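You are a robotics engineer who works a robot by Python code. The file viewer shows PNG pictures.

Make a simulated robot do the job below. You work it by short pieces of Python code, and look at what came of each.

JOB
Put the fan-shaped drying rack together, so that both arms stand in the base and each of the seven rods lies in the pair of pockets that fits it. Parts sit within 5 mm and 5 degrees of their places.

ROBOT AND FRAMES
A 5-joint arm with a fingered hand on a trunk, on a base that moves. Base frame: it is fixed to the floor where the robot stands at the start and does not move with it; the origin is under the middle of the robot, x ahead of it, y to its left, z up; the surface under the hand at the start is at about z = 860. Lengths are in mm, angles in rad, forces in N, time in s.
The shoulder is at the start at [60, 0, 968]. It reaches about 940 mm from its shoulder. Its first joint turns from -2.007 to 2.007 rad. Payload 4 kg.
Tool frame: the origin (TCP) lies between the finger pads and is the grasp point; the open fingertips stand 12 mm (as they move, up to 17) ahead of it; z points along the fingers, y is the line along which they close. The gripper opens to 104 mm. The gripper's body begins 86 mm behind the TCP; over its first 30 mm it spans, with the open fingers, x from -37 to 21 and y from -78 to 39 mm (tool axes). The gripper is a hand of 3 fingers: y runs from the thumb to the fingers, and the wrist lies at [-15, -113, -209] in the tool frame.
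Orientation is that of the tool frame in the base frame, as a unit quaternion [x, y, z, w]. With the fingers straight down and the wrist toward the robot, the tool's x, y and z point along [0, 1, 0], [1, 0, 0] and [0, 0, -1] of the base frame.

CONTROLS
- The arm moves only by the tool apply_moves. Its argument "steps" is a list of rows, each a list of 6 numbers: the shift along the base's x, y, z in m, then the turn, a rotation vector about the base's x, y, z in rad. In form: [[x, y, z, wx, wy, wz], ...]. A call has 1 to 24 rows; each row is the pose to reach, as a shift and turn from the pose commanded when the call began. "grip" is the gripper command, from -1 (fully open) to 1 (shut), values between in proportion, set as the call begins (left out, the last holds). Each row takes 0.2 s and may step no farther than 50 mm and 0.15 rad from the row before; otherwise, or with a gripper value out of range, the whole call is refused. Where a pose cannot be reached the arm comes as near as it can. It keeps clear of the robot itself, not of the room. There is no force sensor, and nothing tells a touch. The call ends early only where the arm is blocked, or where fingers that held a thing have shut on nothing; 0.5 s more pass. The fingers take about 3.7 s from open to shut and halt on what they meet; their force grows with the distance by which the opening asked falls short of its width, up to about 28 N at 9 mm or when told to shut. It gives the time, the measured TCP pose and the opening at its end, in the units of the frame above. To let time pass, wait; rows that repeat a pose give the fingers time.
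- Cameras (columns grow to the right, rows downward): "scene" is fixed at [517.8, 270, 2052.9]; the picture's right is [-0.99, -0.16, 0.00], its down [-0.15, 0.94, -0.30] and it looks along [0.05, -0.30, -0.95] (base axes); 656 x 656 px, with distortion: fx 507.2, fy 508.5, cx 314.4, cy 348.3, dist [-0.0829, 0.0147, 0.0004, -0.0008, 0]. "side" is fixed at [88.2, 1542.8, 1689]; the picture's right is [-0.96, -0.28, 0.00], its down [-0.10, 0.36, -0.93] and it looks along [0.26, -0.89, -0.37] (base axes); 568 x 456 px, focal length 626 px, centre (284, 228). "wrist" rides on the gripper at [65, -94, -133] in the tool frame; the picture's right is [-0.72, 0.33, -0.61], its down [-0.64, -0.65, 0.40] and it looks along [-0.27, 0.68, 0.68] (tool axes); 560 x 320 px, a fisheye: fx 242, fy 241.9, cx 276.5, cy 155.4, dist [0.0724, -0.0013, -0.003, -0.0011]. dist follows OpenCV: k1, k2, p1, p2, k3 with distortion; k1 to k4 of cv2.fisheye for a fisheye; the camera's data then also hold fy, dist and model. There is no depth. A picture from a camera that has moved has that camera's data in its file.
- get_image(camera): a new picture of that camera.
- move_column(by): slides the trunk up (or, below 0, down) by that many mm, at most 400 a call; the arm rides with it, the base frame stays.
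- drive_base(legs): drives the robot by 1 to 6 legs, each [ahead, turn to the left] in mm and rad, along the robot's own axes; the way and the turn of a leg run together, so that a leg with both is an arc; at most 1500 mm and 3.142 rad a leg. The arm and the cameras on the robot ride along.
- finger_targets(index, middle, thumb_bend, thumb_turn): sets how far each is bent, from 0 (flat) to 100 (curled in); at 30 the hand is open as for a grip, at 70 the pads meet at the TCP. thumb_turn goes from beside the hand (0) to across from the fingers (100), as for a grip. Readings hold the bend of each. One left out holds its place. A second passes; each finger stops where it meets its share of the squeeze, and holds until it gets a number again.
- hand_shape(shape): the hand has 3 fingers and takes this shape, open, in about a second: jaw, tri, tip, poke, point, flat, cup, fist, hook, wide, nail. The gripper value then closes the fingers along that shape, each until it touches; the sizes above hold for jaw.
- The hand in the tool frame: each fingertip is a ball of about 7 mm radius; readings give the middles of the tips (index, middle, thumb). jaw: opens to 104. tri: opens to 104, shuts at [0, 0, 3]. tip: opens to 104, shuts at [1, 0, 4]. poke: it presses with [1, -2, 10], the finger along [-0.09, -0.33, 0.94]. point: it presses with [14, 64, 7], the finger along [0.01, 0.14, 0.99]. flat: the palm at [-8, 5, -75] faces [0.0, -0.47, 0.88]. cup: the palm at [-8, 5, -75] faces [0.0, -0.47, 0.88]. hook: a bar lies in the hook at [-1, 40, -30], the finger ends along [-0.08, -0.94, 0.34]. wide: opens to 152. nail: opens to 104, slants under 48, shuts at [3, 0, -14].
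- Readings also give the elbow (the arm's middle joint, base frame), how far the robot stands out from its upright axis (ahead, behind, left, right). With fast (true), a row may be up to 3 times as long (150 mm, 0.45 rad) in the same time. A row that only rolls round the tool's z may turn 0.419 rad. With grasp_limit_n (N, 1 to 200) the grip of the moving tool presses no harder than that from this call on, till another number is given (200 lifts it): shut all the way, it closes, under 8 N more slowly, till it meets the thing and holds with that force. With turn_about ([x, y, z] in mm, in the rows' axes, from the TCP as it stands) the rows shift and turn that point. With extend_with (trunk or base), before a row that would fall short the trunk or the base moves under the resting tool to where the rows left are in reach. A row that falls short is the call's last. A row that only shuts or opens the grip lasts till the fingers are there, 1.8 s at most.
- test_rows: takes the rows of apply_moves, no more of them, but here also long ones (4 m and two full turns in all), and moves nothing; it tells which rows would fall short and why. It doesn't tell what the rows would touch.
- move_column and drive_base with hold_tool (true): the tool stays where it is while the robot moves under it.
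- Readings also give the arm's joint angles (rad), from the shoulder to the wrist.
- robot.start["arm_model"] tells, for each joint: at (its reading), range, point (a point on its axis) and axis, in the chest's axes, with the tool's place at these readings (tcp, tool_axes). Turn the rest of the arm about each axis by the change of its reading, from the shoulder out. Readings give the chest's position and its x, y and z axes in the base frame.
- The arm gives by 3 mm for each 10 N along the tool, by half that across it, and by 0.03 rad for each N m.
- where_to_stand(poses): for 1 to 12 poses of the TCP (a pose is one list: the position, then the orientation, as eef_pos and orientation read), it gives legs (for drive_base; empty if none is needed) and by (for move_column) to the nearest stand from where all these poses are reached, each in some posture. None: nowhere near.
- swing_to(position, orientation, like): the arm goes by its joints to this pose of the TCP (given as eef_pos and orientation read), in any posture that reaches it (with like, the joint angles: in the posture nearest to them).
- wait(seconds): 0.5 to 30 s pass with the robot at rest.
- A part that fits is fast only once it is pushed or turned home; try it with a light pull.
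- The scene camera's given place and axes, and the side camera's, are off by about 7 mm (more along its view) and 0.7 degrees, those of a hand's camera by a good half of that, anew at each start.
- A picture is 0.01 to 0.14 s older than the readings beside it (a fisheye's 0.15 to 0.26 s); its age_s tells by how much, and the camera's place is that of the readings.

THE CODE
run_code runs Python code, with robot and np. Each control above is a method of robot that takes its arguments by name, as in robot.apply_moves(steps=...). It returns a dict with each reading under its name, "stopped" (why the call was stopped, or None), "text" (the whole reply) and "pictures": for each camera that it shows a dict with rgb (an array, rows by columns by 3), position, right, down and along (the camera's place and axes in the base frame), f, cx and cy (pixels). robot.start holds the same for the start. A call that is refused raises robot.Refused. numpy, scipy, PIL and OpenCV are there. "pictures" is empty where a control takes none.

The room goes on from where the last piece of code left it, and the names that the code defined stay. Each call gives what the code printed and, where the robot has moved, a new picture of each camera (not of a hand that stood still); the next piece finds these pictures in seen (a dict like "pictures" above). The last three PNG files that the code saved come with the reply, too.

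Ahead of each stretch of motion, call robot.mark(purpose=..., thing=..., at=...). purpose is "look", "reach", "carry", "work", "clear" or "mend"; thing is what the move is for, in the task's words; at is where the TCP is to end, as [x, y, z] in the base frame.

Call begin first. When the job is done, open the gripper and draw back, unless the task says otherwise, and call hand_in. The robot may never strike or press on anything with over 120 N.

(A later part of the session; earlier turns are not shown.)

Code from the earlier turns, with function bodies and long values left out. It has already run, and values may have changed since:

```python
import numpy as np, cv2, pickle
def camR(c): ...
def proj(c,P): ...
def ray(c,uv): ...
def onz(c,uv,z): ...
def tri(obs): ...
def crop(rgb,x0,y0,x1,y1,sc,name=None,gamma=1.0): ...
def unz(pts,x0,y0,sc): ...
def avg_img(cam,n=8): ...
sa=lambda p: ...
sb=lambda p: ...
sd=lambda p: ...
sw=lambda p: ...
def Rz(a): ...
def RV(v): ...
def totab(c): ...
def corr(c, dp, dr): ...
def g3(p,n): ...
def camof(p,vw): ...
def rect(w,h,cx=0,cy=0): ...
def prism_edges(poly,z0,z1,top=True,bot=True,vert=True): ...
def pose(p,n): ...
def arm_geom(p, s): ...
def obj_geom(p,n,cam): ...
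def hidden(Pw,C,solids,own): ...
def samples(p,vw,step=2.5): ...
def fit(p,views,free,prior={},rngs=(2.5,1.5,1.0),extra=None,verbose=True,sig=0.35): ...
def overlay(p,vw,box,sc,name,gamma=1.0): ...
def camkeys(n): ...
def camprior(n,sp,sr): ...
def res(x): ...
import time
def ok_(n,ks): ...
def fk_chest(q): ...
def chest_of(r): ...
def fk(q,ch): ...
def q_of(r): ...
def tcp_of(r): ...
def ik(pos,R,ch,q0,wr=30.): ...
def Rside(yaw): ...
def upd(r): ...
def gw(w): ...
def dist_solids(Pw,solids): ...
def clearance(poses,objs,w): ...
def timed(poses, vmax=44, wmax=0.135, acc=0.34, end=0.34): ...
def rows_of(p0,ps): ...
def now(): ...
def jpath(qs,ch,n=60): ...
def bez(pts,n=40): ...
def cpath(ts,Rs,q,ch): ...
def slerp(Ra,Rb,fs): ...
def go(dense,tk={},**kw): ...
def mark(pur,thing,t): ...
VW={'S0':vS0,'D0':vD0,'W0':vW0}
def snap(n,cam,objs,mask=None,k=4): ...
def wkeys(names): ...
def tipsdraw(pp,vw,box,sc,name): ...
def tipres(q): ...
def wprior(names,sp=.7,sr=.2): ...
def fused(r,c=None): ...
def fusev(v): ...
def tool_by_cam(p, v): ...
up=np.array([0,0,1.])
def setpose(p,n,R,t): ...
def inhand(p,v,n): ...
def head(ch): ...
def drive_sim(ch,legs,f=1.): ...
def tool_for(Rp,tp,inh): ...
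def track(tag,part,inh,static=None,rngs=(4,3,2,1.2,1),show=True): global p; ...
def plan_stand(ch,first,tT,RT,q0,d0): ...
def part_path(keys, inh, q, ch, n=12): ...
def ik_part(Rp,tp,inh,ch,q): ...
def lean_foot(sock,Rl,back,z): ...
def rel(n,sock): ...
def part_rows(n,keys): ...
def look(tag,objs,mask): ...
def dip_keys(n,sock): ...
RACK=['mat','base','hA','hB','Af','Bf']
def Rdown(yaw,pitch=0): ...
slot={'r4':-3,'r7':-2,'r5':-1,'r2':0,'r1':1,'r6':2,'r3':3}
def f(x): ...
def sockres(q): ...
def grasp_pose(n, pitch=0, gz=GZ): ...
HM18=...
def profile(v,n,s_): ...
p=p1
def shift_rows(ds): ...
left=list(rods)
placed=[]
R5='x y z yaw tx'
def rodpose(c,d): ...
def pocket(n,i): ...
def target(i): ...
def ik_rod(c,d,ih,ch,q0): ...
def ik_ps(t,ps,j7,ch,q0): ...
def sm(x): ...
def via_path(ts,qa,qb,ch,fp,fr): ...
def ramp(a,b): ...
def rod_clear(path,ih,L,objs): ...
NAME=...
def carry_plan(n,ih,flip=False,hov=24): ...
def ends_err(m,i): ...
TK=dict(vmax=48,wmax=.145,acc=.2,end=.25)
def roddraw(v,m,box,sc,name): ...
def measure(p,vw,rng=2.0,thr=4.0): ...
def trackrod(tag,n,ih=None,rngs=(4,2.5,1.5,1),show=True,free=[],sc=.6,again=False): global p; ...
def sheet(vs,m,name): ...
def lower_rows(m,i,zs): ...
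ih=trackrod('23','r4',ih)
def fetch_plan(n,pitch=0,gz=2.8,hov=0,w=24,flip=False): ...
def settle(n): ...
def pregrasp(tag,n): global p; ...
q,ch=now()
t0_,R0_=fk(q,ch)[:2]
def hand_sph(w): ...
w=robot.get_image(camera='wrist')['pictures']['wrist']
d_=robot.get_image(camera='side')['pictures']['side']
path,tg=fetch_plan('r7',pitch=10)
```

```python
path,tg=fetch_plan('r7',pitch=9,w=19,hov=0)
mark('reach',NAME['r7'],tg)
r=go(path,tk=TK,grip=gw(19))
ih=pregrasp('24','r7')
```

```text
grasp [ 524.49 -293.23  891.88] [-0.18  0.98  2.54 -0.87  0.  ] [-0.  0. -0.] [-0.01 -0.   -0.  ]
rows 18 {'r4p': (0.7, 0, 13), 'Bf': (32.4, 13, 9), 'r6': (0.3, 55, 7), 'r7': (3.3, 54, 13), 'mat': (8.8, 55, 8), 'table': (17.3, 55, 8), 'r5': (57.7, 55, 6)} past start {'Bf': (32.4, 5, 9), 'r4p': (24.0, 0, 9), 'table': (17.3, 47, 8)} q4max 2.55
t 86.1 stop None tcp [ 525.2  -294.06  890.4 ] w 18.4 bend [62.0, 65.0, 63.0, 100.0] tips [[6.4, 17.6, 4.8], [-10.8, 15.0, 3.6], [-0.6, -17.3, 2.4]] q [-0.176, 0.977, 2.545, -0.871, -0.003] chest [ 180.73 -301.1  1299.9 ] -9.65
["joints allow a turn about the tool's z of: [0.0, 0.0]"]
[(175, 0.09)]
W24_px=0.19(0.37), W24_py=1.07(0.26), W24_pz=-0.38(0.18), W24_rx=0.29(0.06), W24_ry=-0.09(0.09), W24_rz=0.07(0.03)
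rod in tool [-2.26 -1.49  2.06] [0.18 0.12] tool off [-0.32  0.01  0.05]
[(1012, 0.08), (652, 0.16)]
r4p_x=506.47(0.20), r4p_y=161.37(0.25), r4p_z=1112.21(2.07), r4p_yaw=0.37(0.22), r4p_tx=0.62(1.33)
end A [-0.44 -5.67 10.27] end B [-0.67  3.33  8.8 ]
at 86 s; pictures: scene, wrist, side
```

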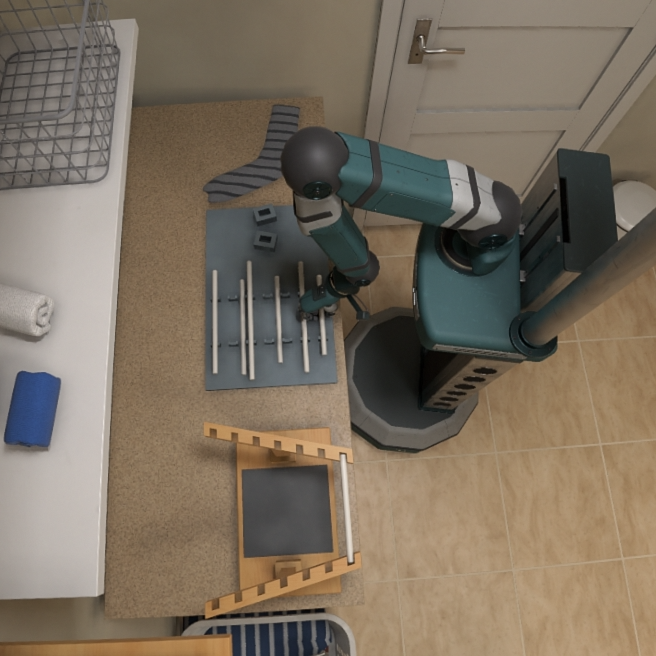

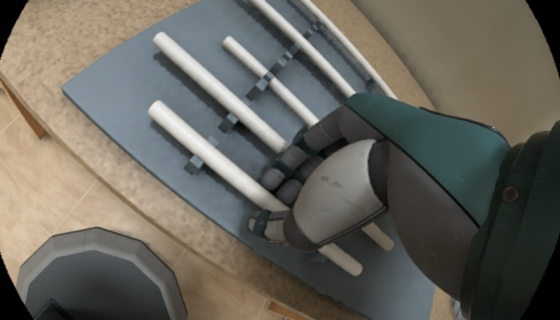

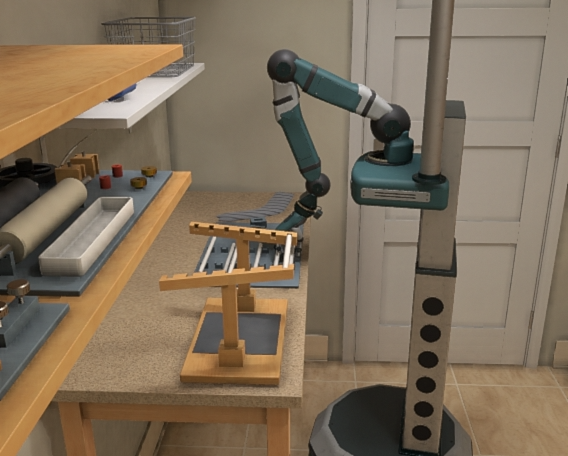

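```python
roddraw(VW['D24'],'r4p',(260,222,310,285),16,'a.png'); roddraw(VW['S24'],'r4p',(315,440,375,580),8,'b.png')
```

```text
at 86 s; pictures: a.png, b.png
```

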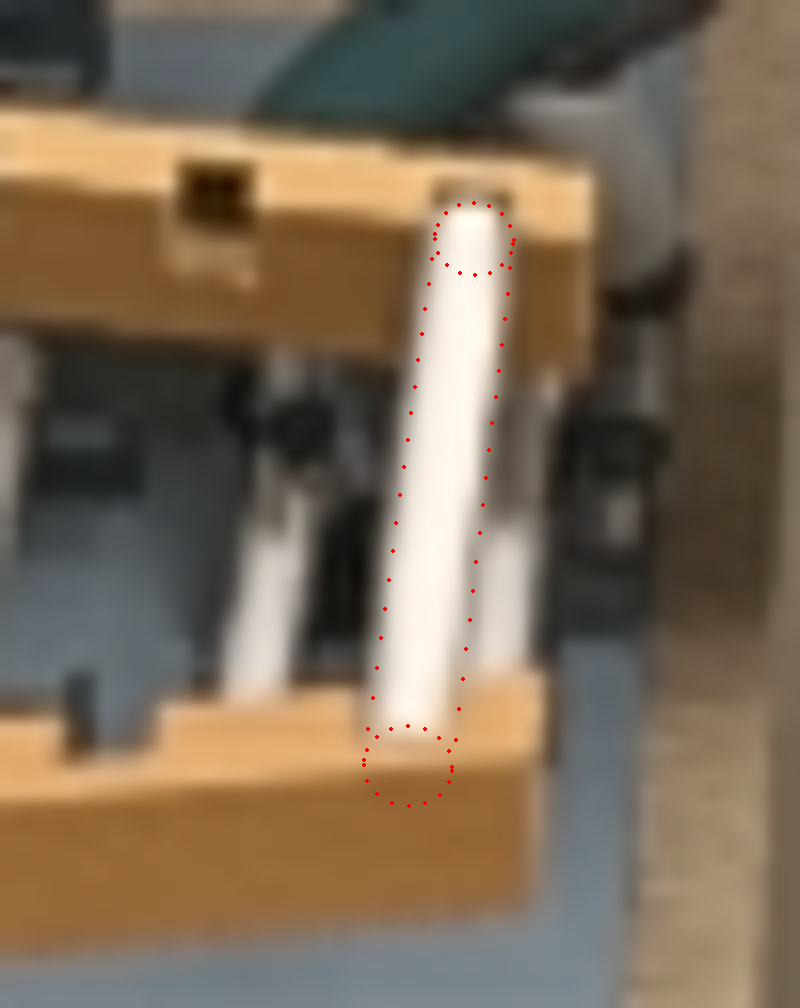

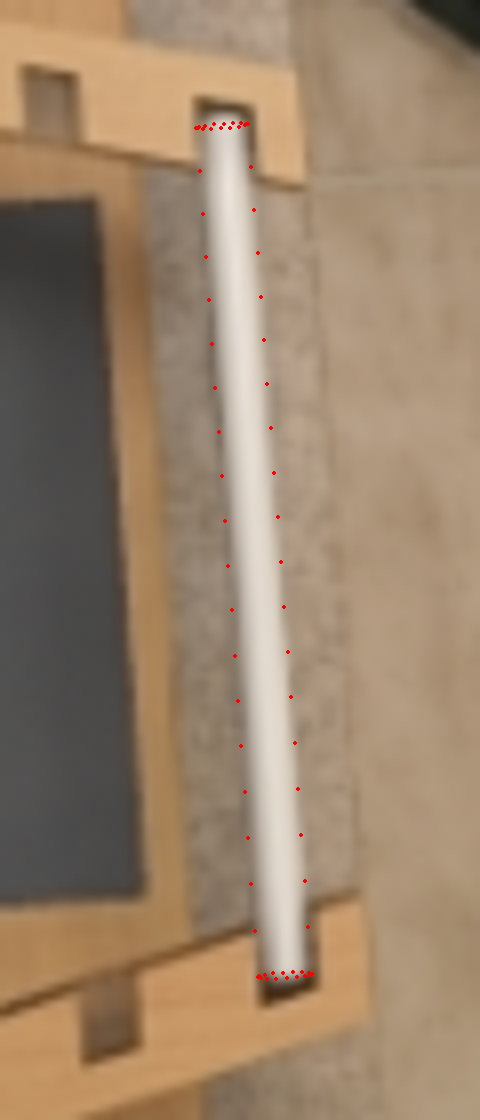

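```python
def pregrasp(tag,n):
    global p
    vs=look(tag,RACK+left+placed,HM18)
    p=fit(p,vs[:1],wkeys(['W'+tag]),wprior(['W'+tag],1.2,.2),rngs=(3,2,1))
    t,R=tool_by_cam(p,vs[0]); Rr,tr=pose(p,n); print('rod in tool',R.T@(tr-t),np.degrees((R.T@Rr[:,1])[1:]),'tool off',t-vs[0]['tcp'][0],'tool',t)
    crop(vs[2]['c']['rgb'],150,210,310,300,7,'b.png')
    return R.T@Rr[:,1],R.T@(tr-t)
def pick_carry(tag,n,ih,flip=False,close=True):
    if close: r=upd(robot.apply_moves(steps=[[0]*6],grip=1)); assert 1.5<r['width']<9
    left.remove(n); ih=(ih[0],np.array([ih[1][0],-2.0,ih[1][2]]))
    path,te=carry_plan(n,ih,flip)
    cl=rod_clear(path[6:],ih,p['L'+n[1]],['Af','Bf']+placed); assert all(v[0]>9 for v in cl.values()),cl
    mark('carry',NAME[n],te)
    r=go(path,tk=TK)
    ih=trackrod(tag,n,ih,rngs=(7,5,3,2,1.5,1)); ends_err(n+'v'+tag,slot[n]); return ih
ih=pick_carry('25','r7',ih)
```

```text
t 87.1 stop None tcp [ 525.49 -292.79  891.5 ] w 7.7 bend [68.0, 68.0, 66.0, 100.0] tips [[6.0, 9.8, 4.2], [-10.5, 9.8, 5.1], [0.5, -10.4, 2.9]] q [-0.178, 0.977, 2.543, -0.866, -0.002] chest [ 181.09 -301.28 1299.9 ] -9.64
["joints allow a turn about the tool's z of: [0.0, 0.0]"]
rows 17 qh [-1.1   0.74  1.41  0.99  0.92] rod {'r6': (31.8, 1), 'Bf': (11.9, 52), 'Af': (11.8, 52), 'r4p': (33.0, 52)} hand {'mat': (9.5, 0, 9), 'table': (18.0, 0, 9), 'Bf': (35.7, 42, 9), 'r4p': (28.1, 52, 13)} q4max 2.55
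t 90.9 stop None tcp [ 549.85  165.57 1126.8 ] w 6.7 bend [69.0, 68.0, 67.0, 100.0] tips [[6.0, 8.9, 4.2], [-10.5, 9.8, 5.1], [0.5, -10.4, 2.9]] q [-1.098, 0.742, 1.408, 0.988, 0.922] chest [ 181.3  -300.82 1299.9 ] -9.64
["joints allow a turn about the tool's z of: [0.0, 0.0]"]
[(578, 0.11), (759, 0.07), (645, 0.17)]
r7v25_x=546.76(0.07), r7v25_y=163.40(0.17), r7v25_z=1130.07(0.27), r7v25_yaw=0.63(0.05), r7v25_tx=0.44(0.22), W25_px=0.06(0.10), W25_py=0.85(0.10), W25_pz=-2.42(0.07), W25_rx=-0.02(0.02), W25_ry=0.01(0.02), W25_rz=0.14(0.02)
rod in tool [-1.98 -1.74 -0.25] yaw,pitch [-0.4  -0.01] tool off [-1.02  0.04  2.38] [-0.   -0.03 -0.14]
end A [-0.66 -4.24 27.81] end B [ 0.05  5.55 26.8 ]
at 91 s; pictures: scene, wrist, side, a.png
```

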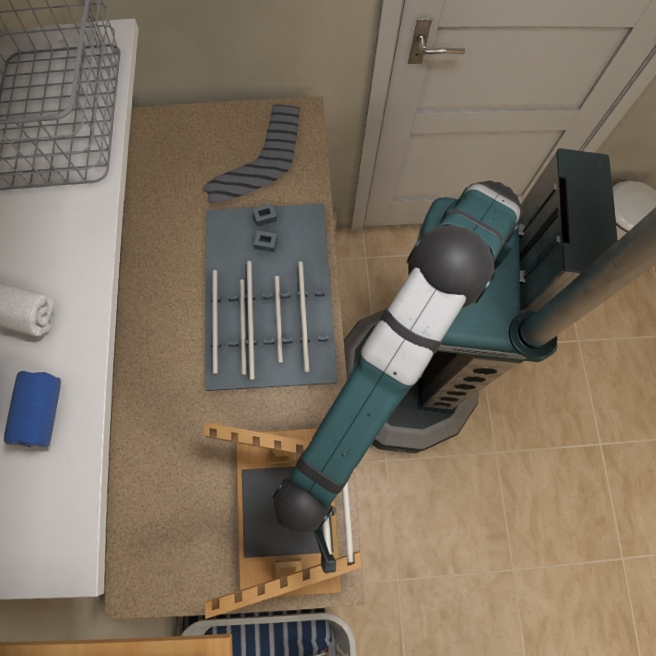

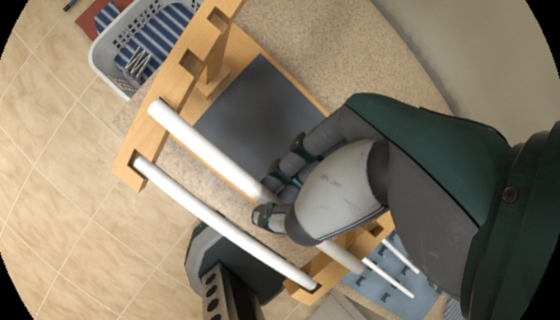

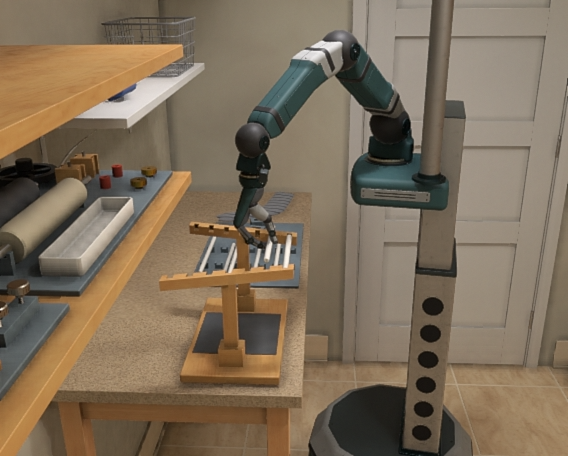

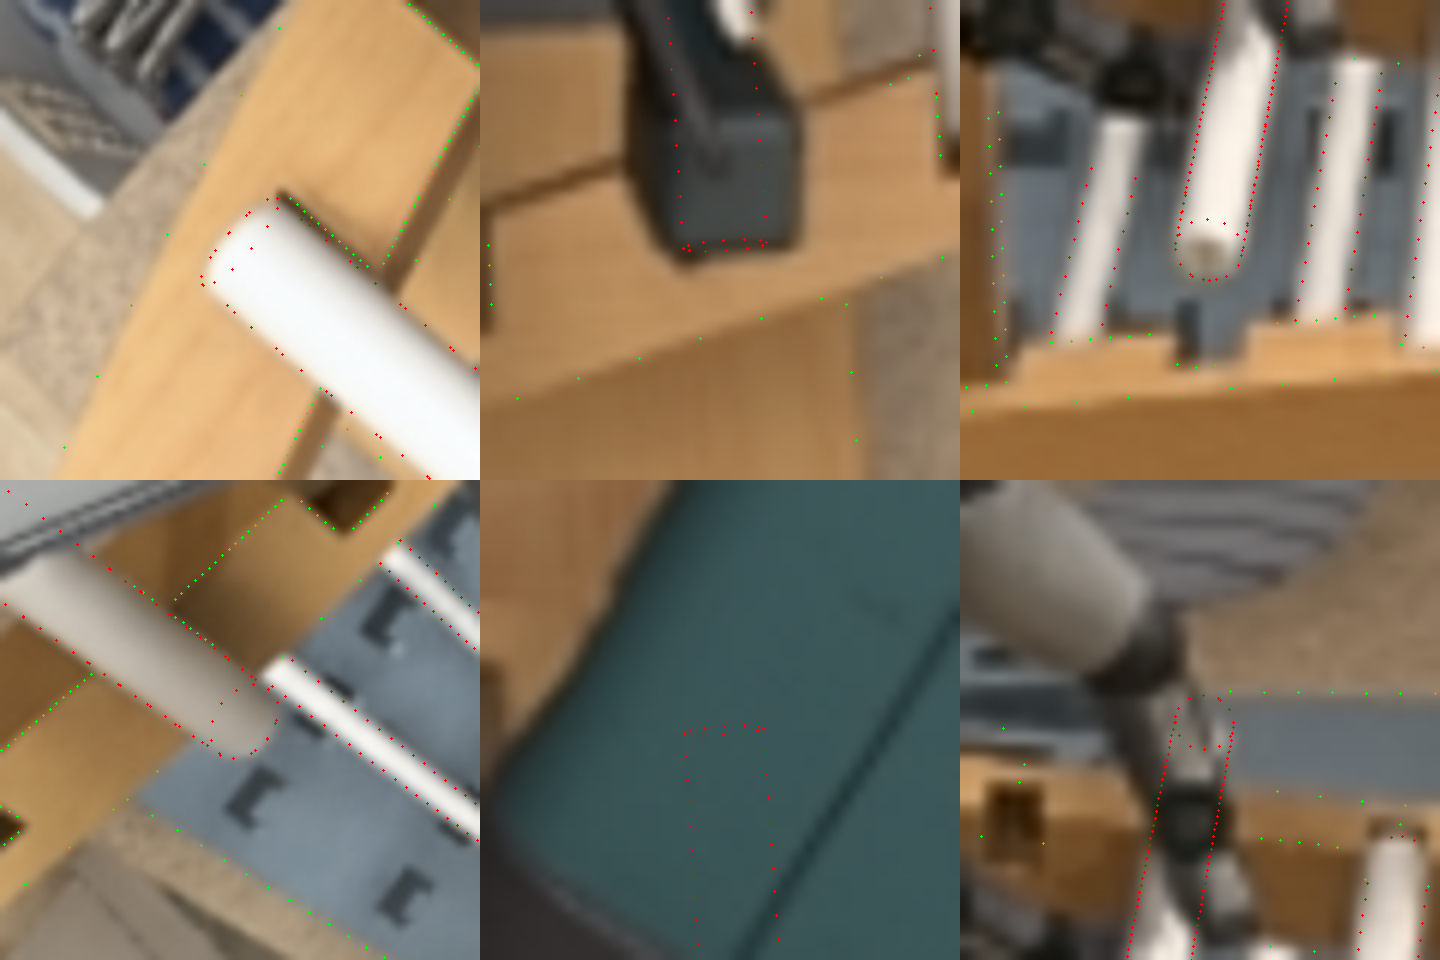

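```python
r=upd(robot.apply_moves(steps=lower_rows('r7v25',-2,(20,12,6.5,3,.2))))
ih=trackrod('26','r7',ih); ends_err('r7v26',-2)
```

```text
q [-1.1   0.79  1.41  0.94  0.92]
t 92.2 stop None tcp [ 548.9   164.96 1100.5 ] w 6.6 bend [69.0, 69.0, 67.0, 100.0] tips [[6.0, 8.9, 4.2], [-10.5, 9.8, 5.1], [0.5, -11.9, 3.3]] q [-1.098, 0.784, 1.414, 0.944, 0.922] chest [ 180.68 -301.29 1300.  ] -9.64
["joints allow a turn about the tool's z of: [0.0, 0.0]"]
[(594, 0.08), (760, 0.08), (617, 0.17)]
r7v26_x=547.26(0.07), r7v26_y=163.92(0.31), r7v26_z=1103.18(0.44), r7v26_yaw=0.56(0.06), r7v26_tx=-1.10(0.43), W26_px=0.06(0.08), W26_py=-0.16(0.08), W26_pz=-1.59(0.05), W26_rx=-0.00(0.02), W26_ry=-0.05(0.02), W26_rz=0.10(0.01)
rod in tool [-1.81 -1.73 -0.18] yaw,pitch [0.52 1.06] tool off [-0.2   0.63  1.47] [ 0.05  0.01 -0.1 ]
end A [-0.04 -3.75 -1.87] end B [0.43 6.07 2.7 ]
at 92 s; pictures: scene, wrist, side, a.png
```

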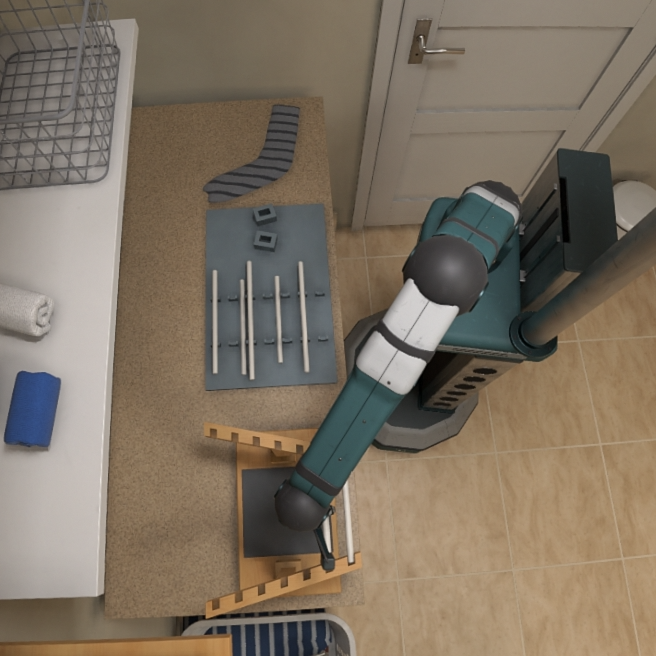

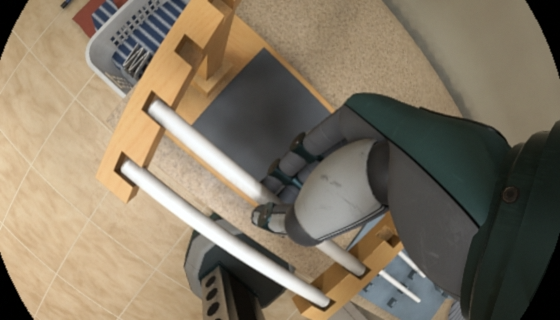

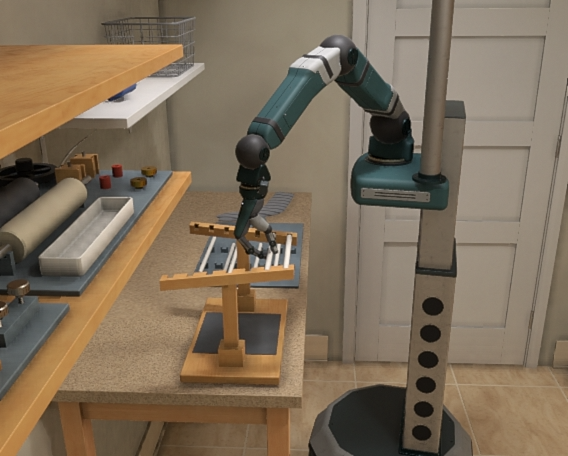

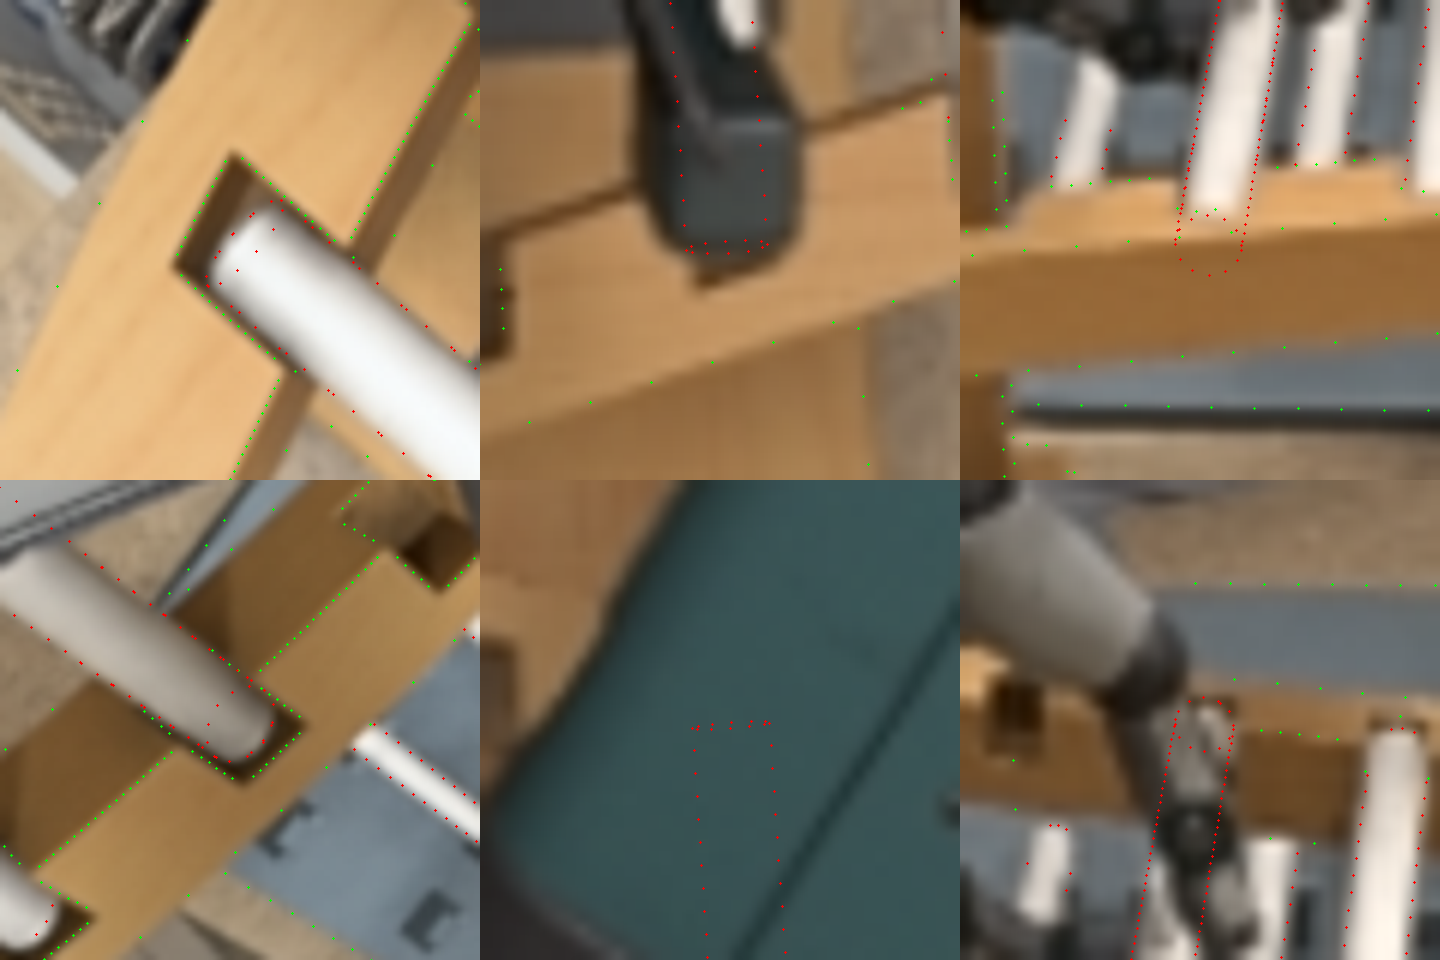

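```python
def release(n,dz=0):
    q,ch=now(); mark('clear',NAME[n],fk(q,ch)[0])
    r=upd(robot.apply_moves(steps=shift_rows([[0,0,dz*.5],[0,0,dz]] if dz else [[0,0,0]]),grip=gw(23))); settle(n)
    if r['width']<18: time.sleep(.6)
release('r7')
path,tg=fetch_plan('r5',gz=6.5,w=23)
mark('reach',NAME['r5'],tg)
r=go(path,tk=dict(TK,end=.16))
ih=pregrasp('27','r5')
tipsdraw(p,VW['W27'],(200,130,340,270),7,'a.png')
```

```text
t 93.2 stop None tcp [ 548.35  164.37 1099.6 ] w 22.9 bend [62.0, 62.0, 62.0, 100.0] tips [[5.5, 18.3, 4.3], [-11.1, 18.3, 3.2], [-0.5, -20.0, 2.8]] q [-1.098, 0.785, 1.415, 0.942, 0.922] chest [ 181.14 -301.09 1299.9 ] -9.65
["joints allow a turn about the tool's z of: [0.0, 0.0]"]
grasp [ 631.82 -293.66  882.49] [-0.17  1.02  2.31 -0.83  0.  ] [-0.  0. -0.] [-0.01 -0.   -0.01]
rows 18 {'r4p': (10.7, 0, 13), 'r7p': (2.5, 1, 13), 'Bf': (30.7, 15, 9), 'r3': (19.9, 55, 6), 'r5': (6.1, 55, 13), 'r6': (25.5, 55, 12), 'mat': (2.0, 55, 8), 'table': (10.5, 55, 8), 'r2': (45.1, 55, 6)} past start {'r4p': (42.1, 0, 13), 'r7p': (18.6, 0, 9), 'Bf': (30.7, 7, 9), 'table': (10.5, 47, 8)} q4max 2.46
t 97.4 stop None tcp [ 633.24 -293.19  882.7 ] w 23.3 bend [62.0, 62.0, 62.0, 100.0] tips [[5.5, 18.3, 4.3], [-11.1, 18.3, 3.2], [-0.9, -19.2, 3.2]] q [-0.173, 1.018, 2.311, -0.834, 0.0] chest [ 181.21 -301.21 1299.9 ] -9.65
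["joints allow a turn about the tool's z of: [0.0, 0.0]"]
[(221, 0.14)]
W27_px=0.46(0.33), W27_py=1.19(0.16), W27_pz=-0.41(0.10), W27_rx=0.31(0.04), W27_ry=-0.10(0.07), W27_rz=-0.02(0.02)
rod in tool [-1.64 -2.42  6.24] [0.12 0.18] tool off [-0.29 -0.25  0.17] tool [ 632.72 -293.86  882.25]
at 97 s; pictures: scene, wrist, side, b.png, a.png
```

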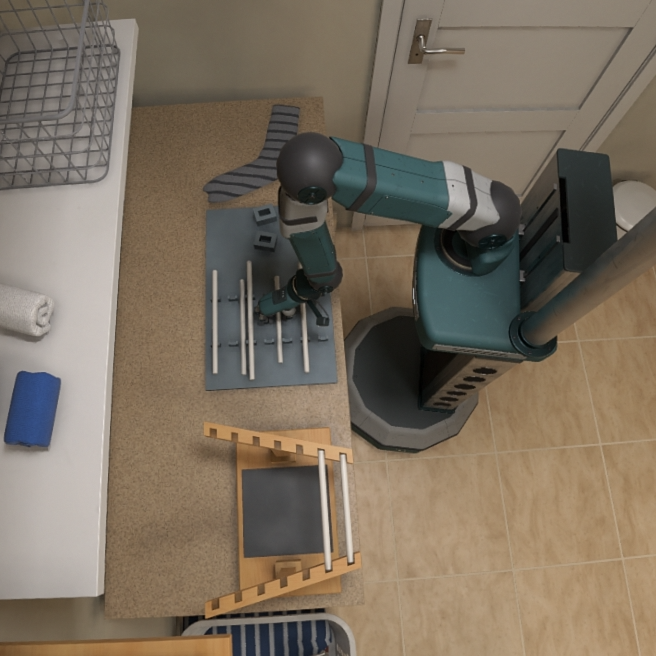

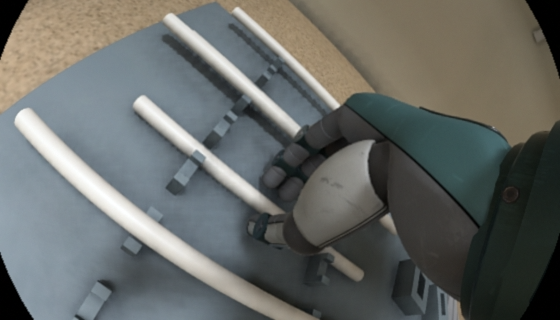

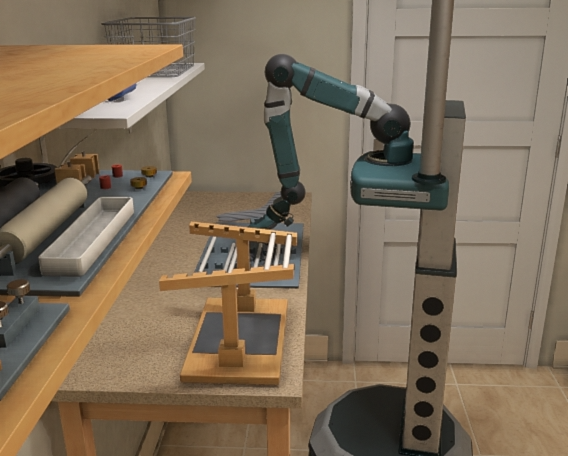

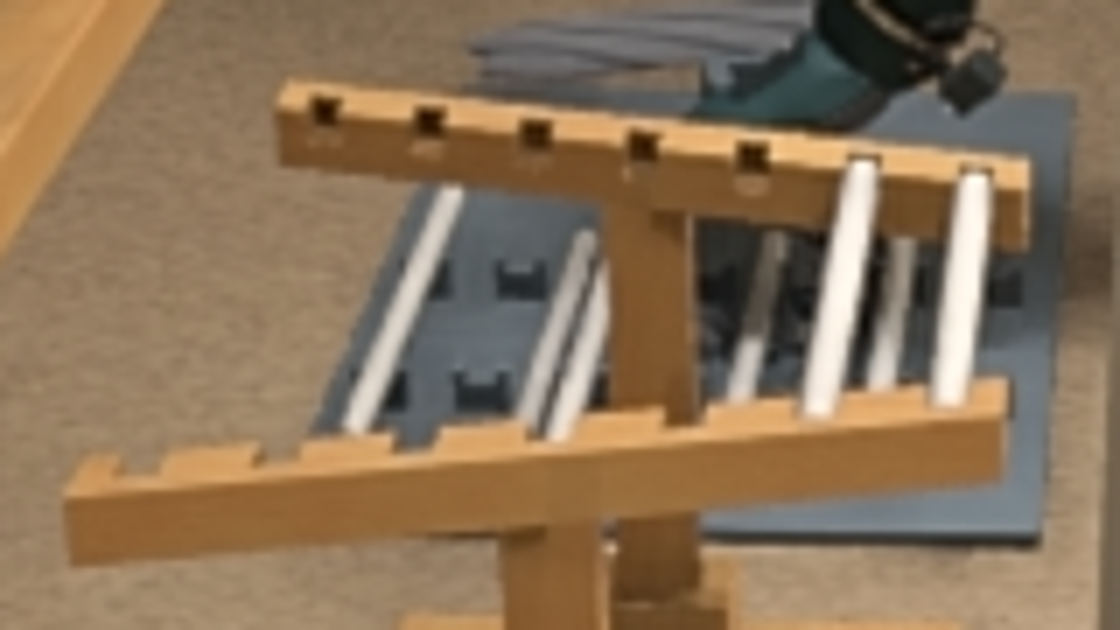

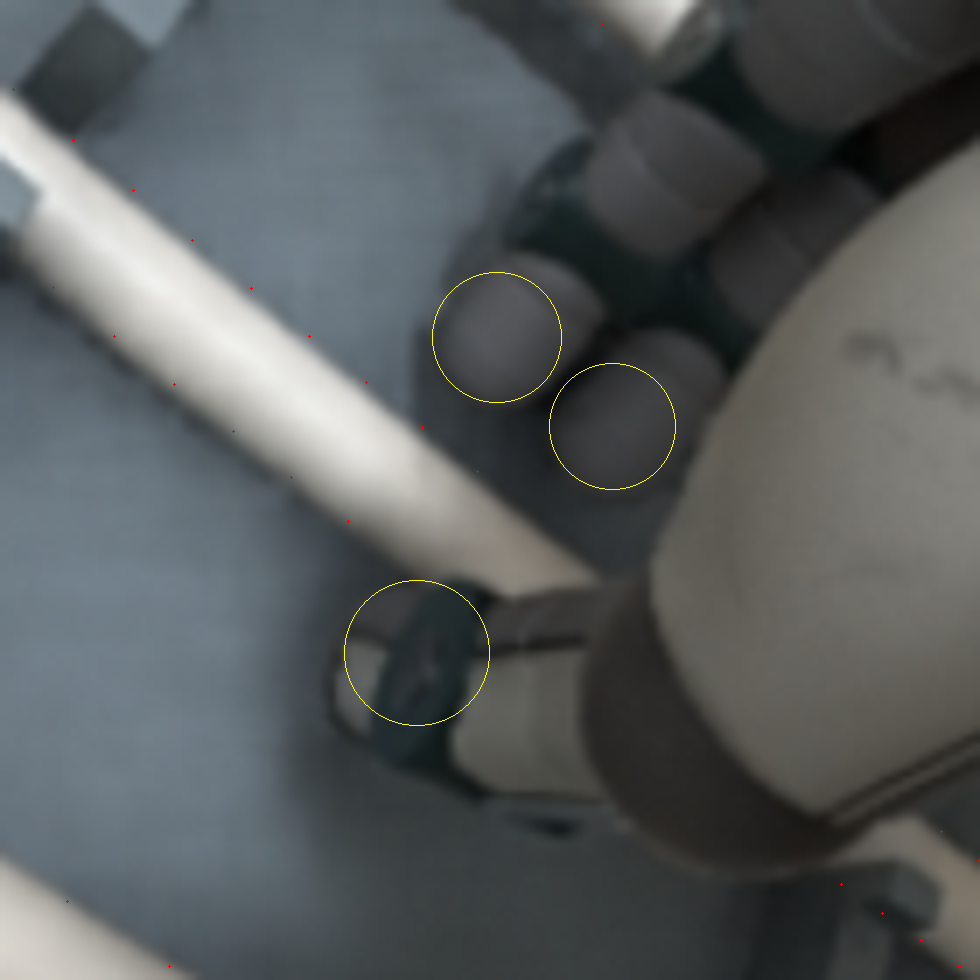

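```python
r=upd(robot.apply_moves(steps=shift_rows([[-.3,0,-.6],[-.5,0,-.9],[-.5,0,-1.0]]),grip=1))
time.sleep(1)
left.remove('r5'); ih=trackrod('28','r5',(ih[0],ih[1]+[0,.5,-1]),sc=1.5,show=False); left.append('r5')
tipsdraw(p,VW['W28'],(200,130,340,270),7,'a.png')
```

```text
t 99.2 stop None tcp [ 631.5  -294.54  883.  ] w 8.2 bend [68.0, 67.0, 68.0, 100.0] tips [[5.6, 9.8, 4.3], [-10.6, 11.6, 2.8], [-0.2, -9.3, 2.1]] q [-0.175, 1.018, 2.314, -0.836, 0.0] chest [ 180.9  -301.24 1299.9 ] -9.65
["joints allow a turn about the tool's z of: [0.0, 0.0]"]
[(206, 0.1), (993, 0.12), (623, 0.17)]
r5v28_x=630.92(0.20), r5v28_y=-295.35(0.29), r5v28_z=875.77(0.28), r5v28_yaw=0.83(0.16), r5v28_tx=0.16(0.22), W28_px=-0.87(0.41), W28_py=0.82(0.22), W28_pz=0.53(0.13), W28_rx=0.37(0.05), W28_ry=0.14(0.09), W28_rz=0.03(0.02)
rod in tool [-1.81 -1.18  5.36] yaw,pitch [-0.36 -0.07] tool off [ 0.51  0.32 -0.69] [ 0.05 -0.36  0.15]
at 99 s; pictures: scene, wrist, side, a.png
```

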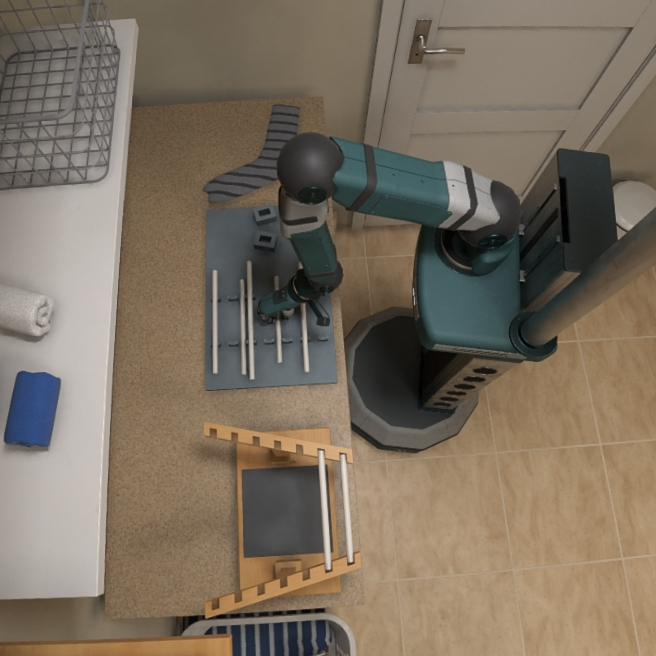

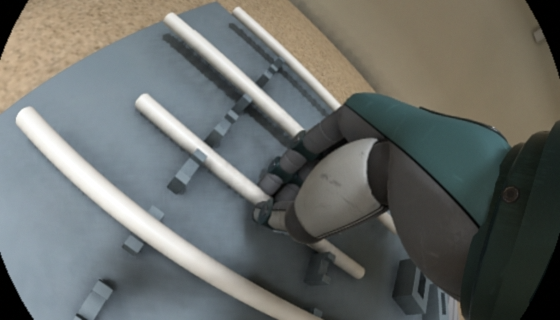

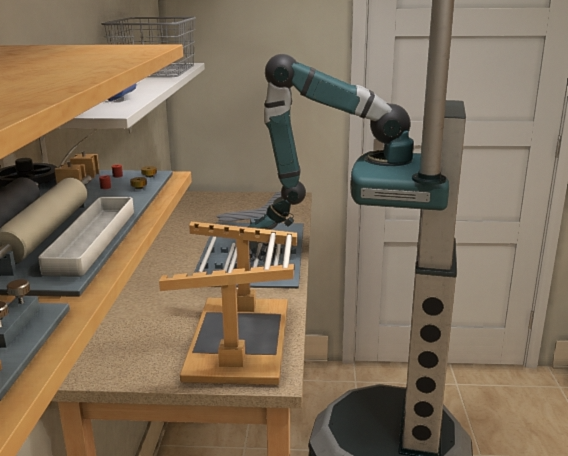

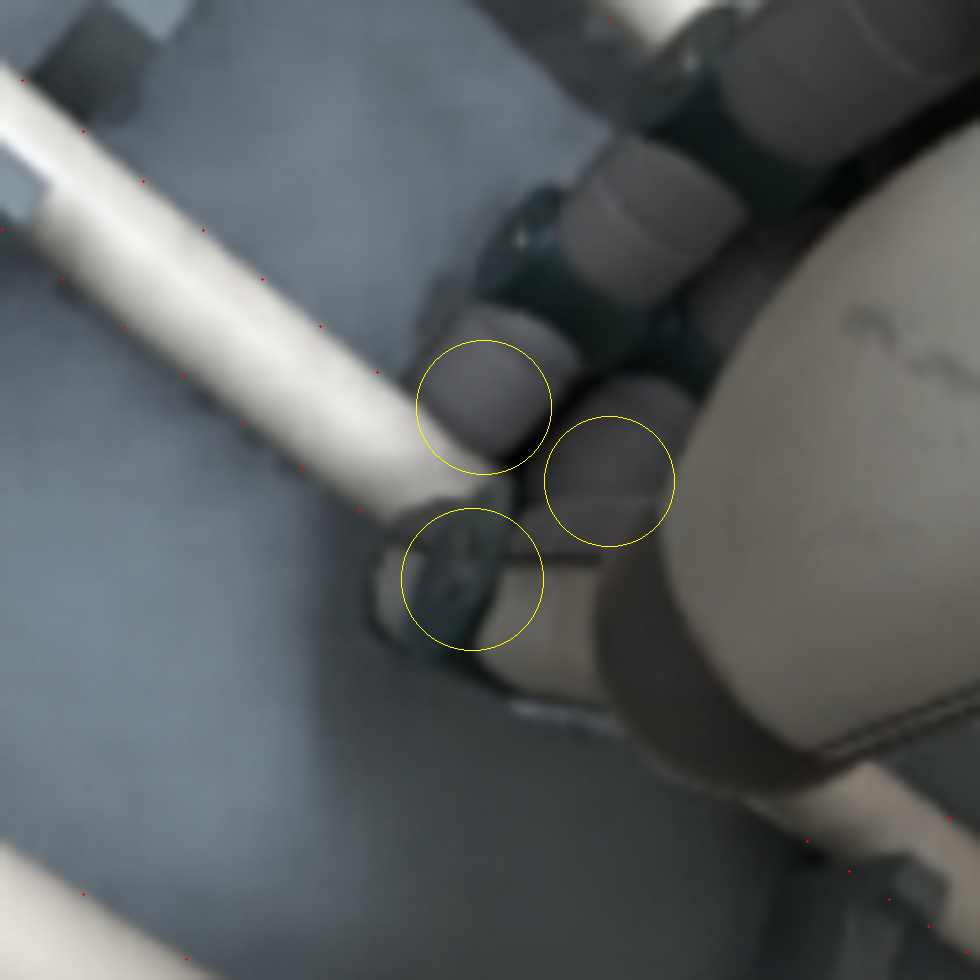

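```python
mark('carry',NAME['r5'],target(-1)[0])
r=upd(robot.apply_moves(steps=shift_rows([[.3,0,4],[.8,0,11],[1,0,19],[1,0,27]])))
time.sleep(1)
left.remove('r5'); ih=trackrod('29','r5',ih,sc=1.5,show=False,rngs=(6,4,2.5,1.5,1)); left.append('r5')
tipsdraw(p,VW['W29'],(110,70,400,300),4,'a.png')
```

```text
t 100.5 stop stopped in row 4: the held thing left the tool; the commanded pose is now the measured one tcp [ 633.75 -293.2   908.5 ] w 0.0 bend [69.0, 70.0, 70.0, 100.0] tips [[5.8, 5.8, 3.2], [-10.7, 4.9, 4.5], [0.4, -4.9, 2.7]] q [-0.175, 0.927, 2.36, -0.792, 0.0] chest [ 181.09 -301.28 1299.9 ] -9.64
["joints allow a turn about the tool's z of: [0.0, 0.0]", 'stopped in row 4: the held thing left the tool; the commanded pose is now the measured one']
[(217, 0.11), (981, 0.12), (653, 0.17)]
r5v29_x=631.27(0.59), r5v29_y=-287.93(0.54), r5v29_z=899.47(0.92), r5v29_yaw=2.05(0.50), r5v29_tx=2.56(0.59), W29_px=-0.05(0.44), W29_py=0.71(0.16), W29_pz=0.48(0.09), W29_rx=0.40(0.04), W29_ry=0.03(0.08), W29_rz=0.16(0.02)
rod in tool [ 5.3  -2.64  8.59] yaw,pitch [-1.55 -2.32] tool off [ 0.77  0.17 -0.32] [ 0.23 -0.35  0.12]
at 100 s; pictures: scene, wrist, side, a.png
```

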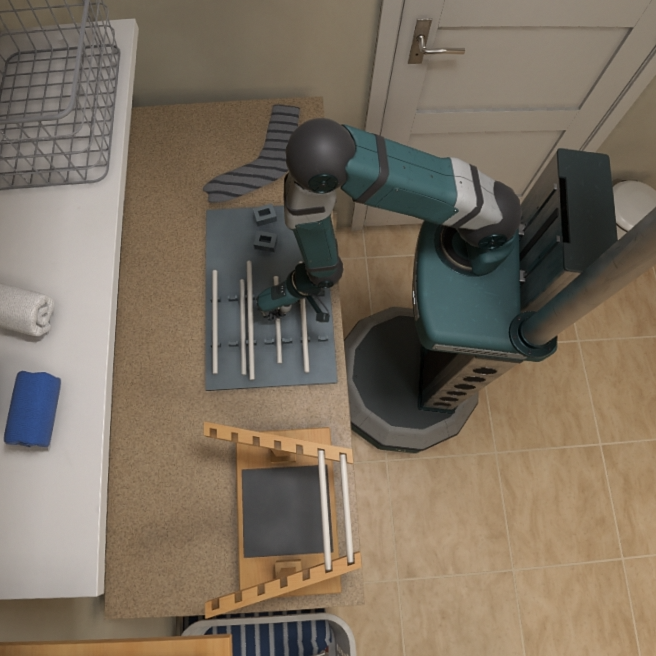

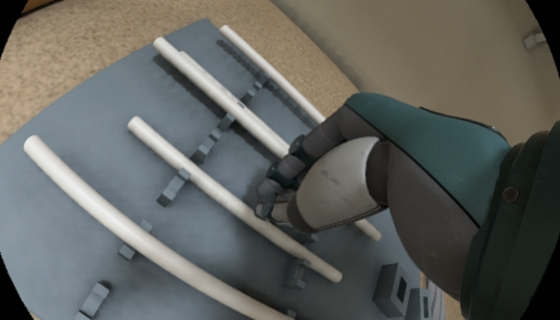

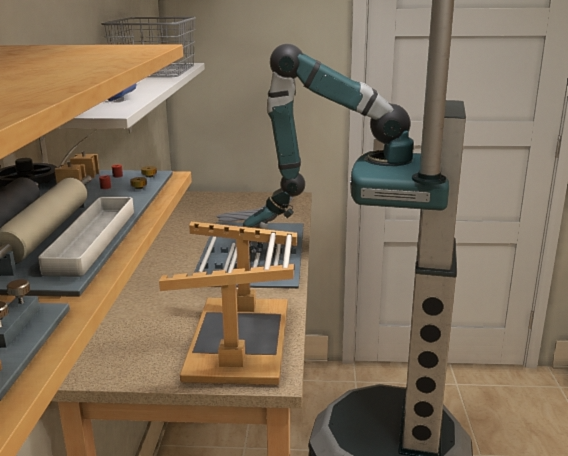

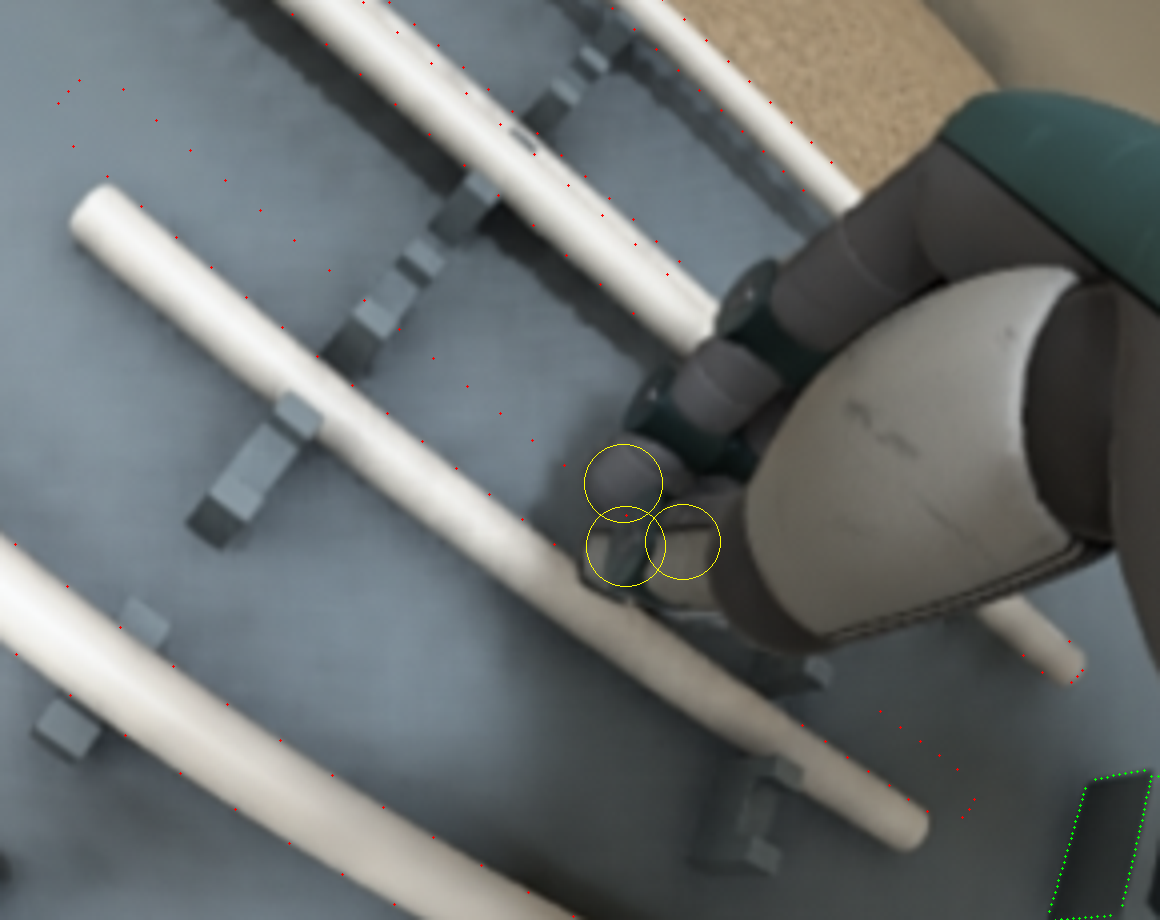

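```python
mark('mend',NAME['r5'],g3(p,'r5_'))
r=upd(robot.apply_moves(steps=shift_rows([[0,0,6],[0,0,10]])))
r=upd(robot.hand_shape(shape='nail'))
r=upd(robot.apply_moves(steps=[[0]*6],grip=gw(22),grasp_limit_n=14))
time.sleep(1.5)
vs=look('30',RACK+left+placed,HM18)
crop(vs[0]['c']['rgb'],200,90,400,290,5,'a.png',gamma=.7); crop(vs[1]['c']['rgb'],235,260,335,350,9,'b.png',gamma=.7);
print(robot.test_rows(steps=[[0]*6])['text'])
```

```text
t 101.2 stop None tcp [ 633.75 -293.2   919.2 ] w 0.0 bend [70.0, 71.0, 70.0, 100.0] tips [[5.8, 5.8, 3.2], [-11.1, 4.9, 3.3], [0.5, -4.4, 1.7]] q [-0.175, 0.892, 2.377, -0.773, 0.0] chest [ 181.09 -301.28 1299.9 ] -9.64
["joints allow a turn about the tool's z of: [0.0, 0.0]"]
t 102.2 stop None tcp [ 633.94 -293.24  919.1 ] w 95.1 bend [32.0, 91.0, 34.0, 98.0] tips [[0.4, 54.7, 4.0], [-8.9, -5.7, -43.9], [-0.3, -54.1, 2.8]] q [-0.175, 0.892, 2.377, -0.773, 0.0] chest [ 181.19 -301.31 1299.9 ] -9.64
t 104.2 stop None tcp [ 633.94 -293.24  919.  ] w 21.1 bend [72.0, 93.0, 50.0, 100.0] tips [[3.6, 16.6, -13.6], [-8.5, -4.3, -47.8], [2.3, -18.9, -15.0]] q [-0.175, 0.892, 2.377, -0.773, 0.0] chest [ 181.19 -301.31 1299.9 ] -9.64
["joints allow a turn about the tool's z of: [0.0, 0.0]"]
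every row is in reach
fingertips at the last pose, as now bent (base frame): [[698.0, -140.0, 933.0], [680.0, -156.0, 966.0], [663.0, -148.0, 933.0]]
at 104 s; pictures: scene, wrist, side, a.png, b.png
```

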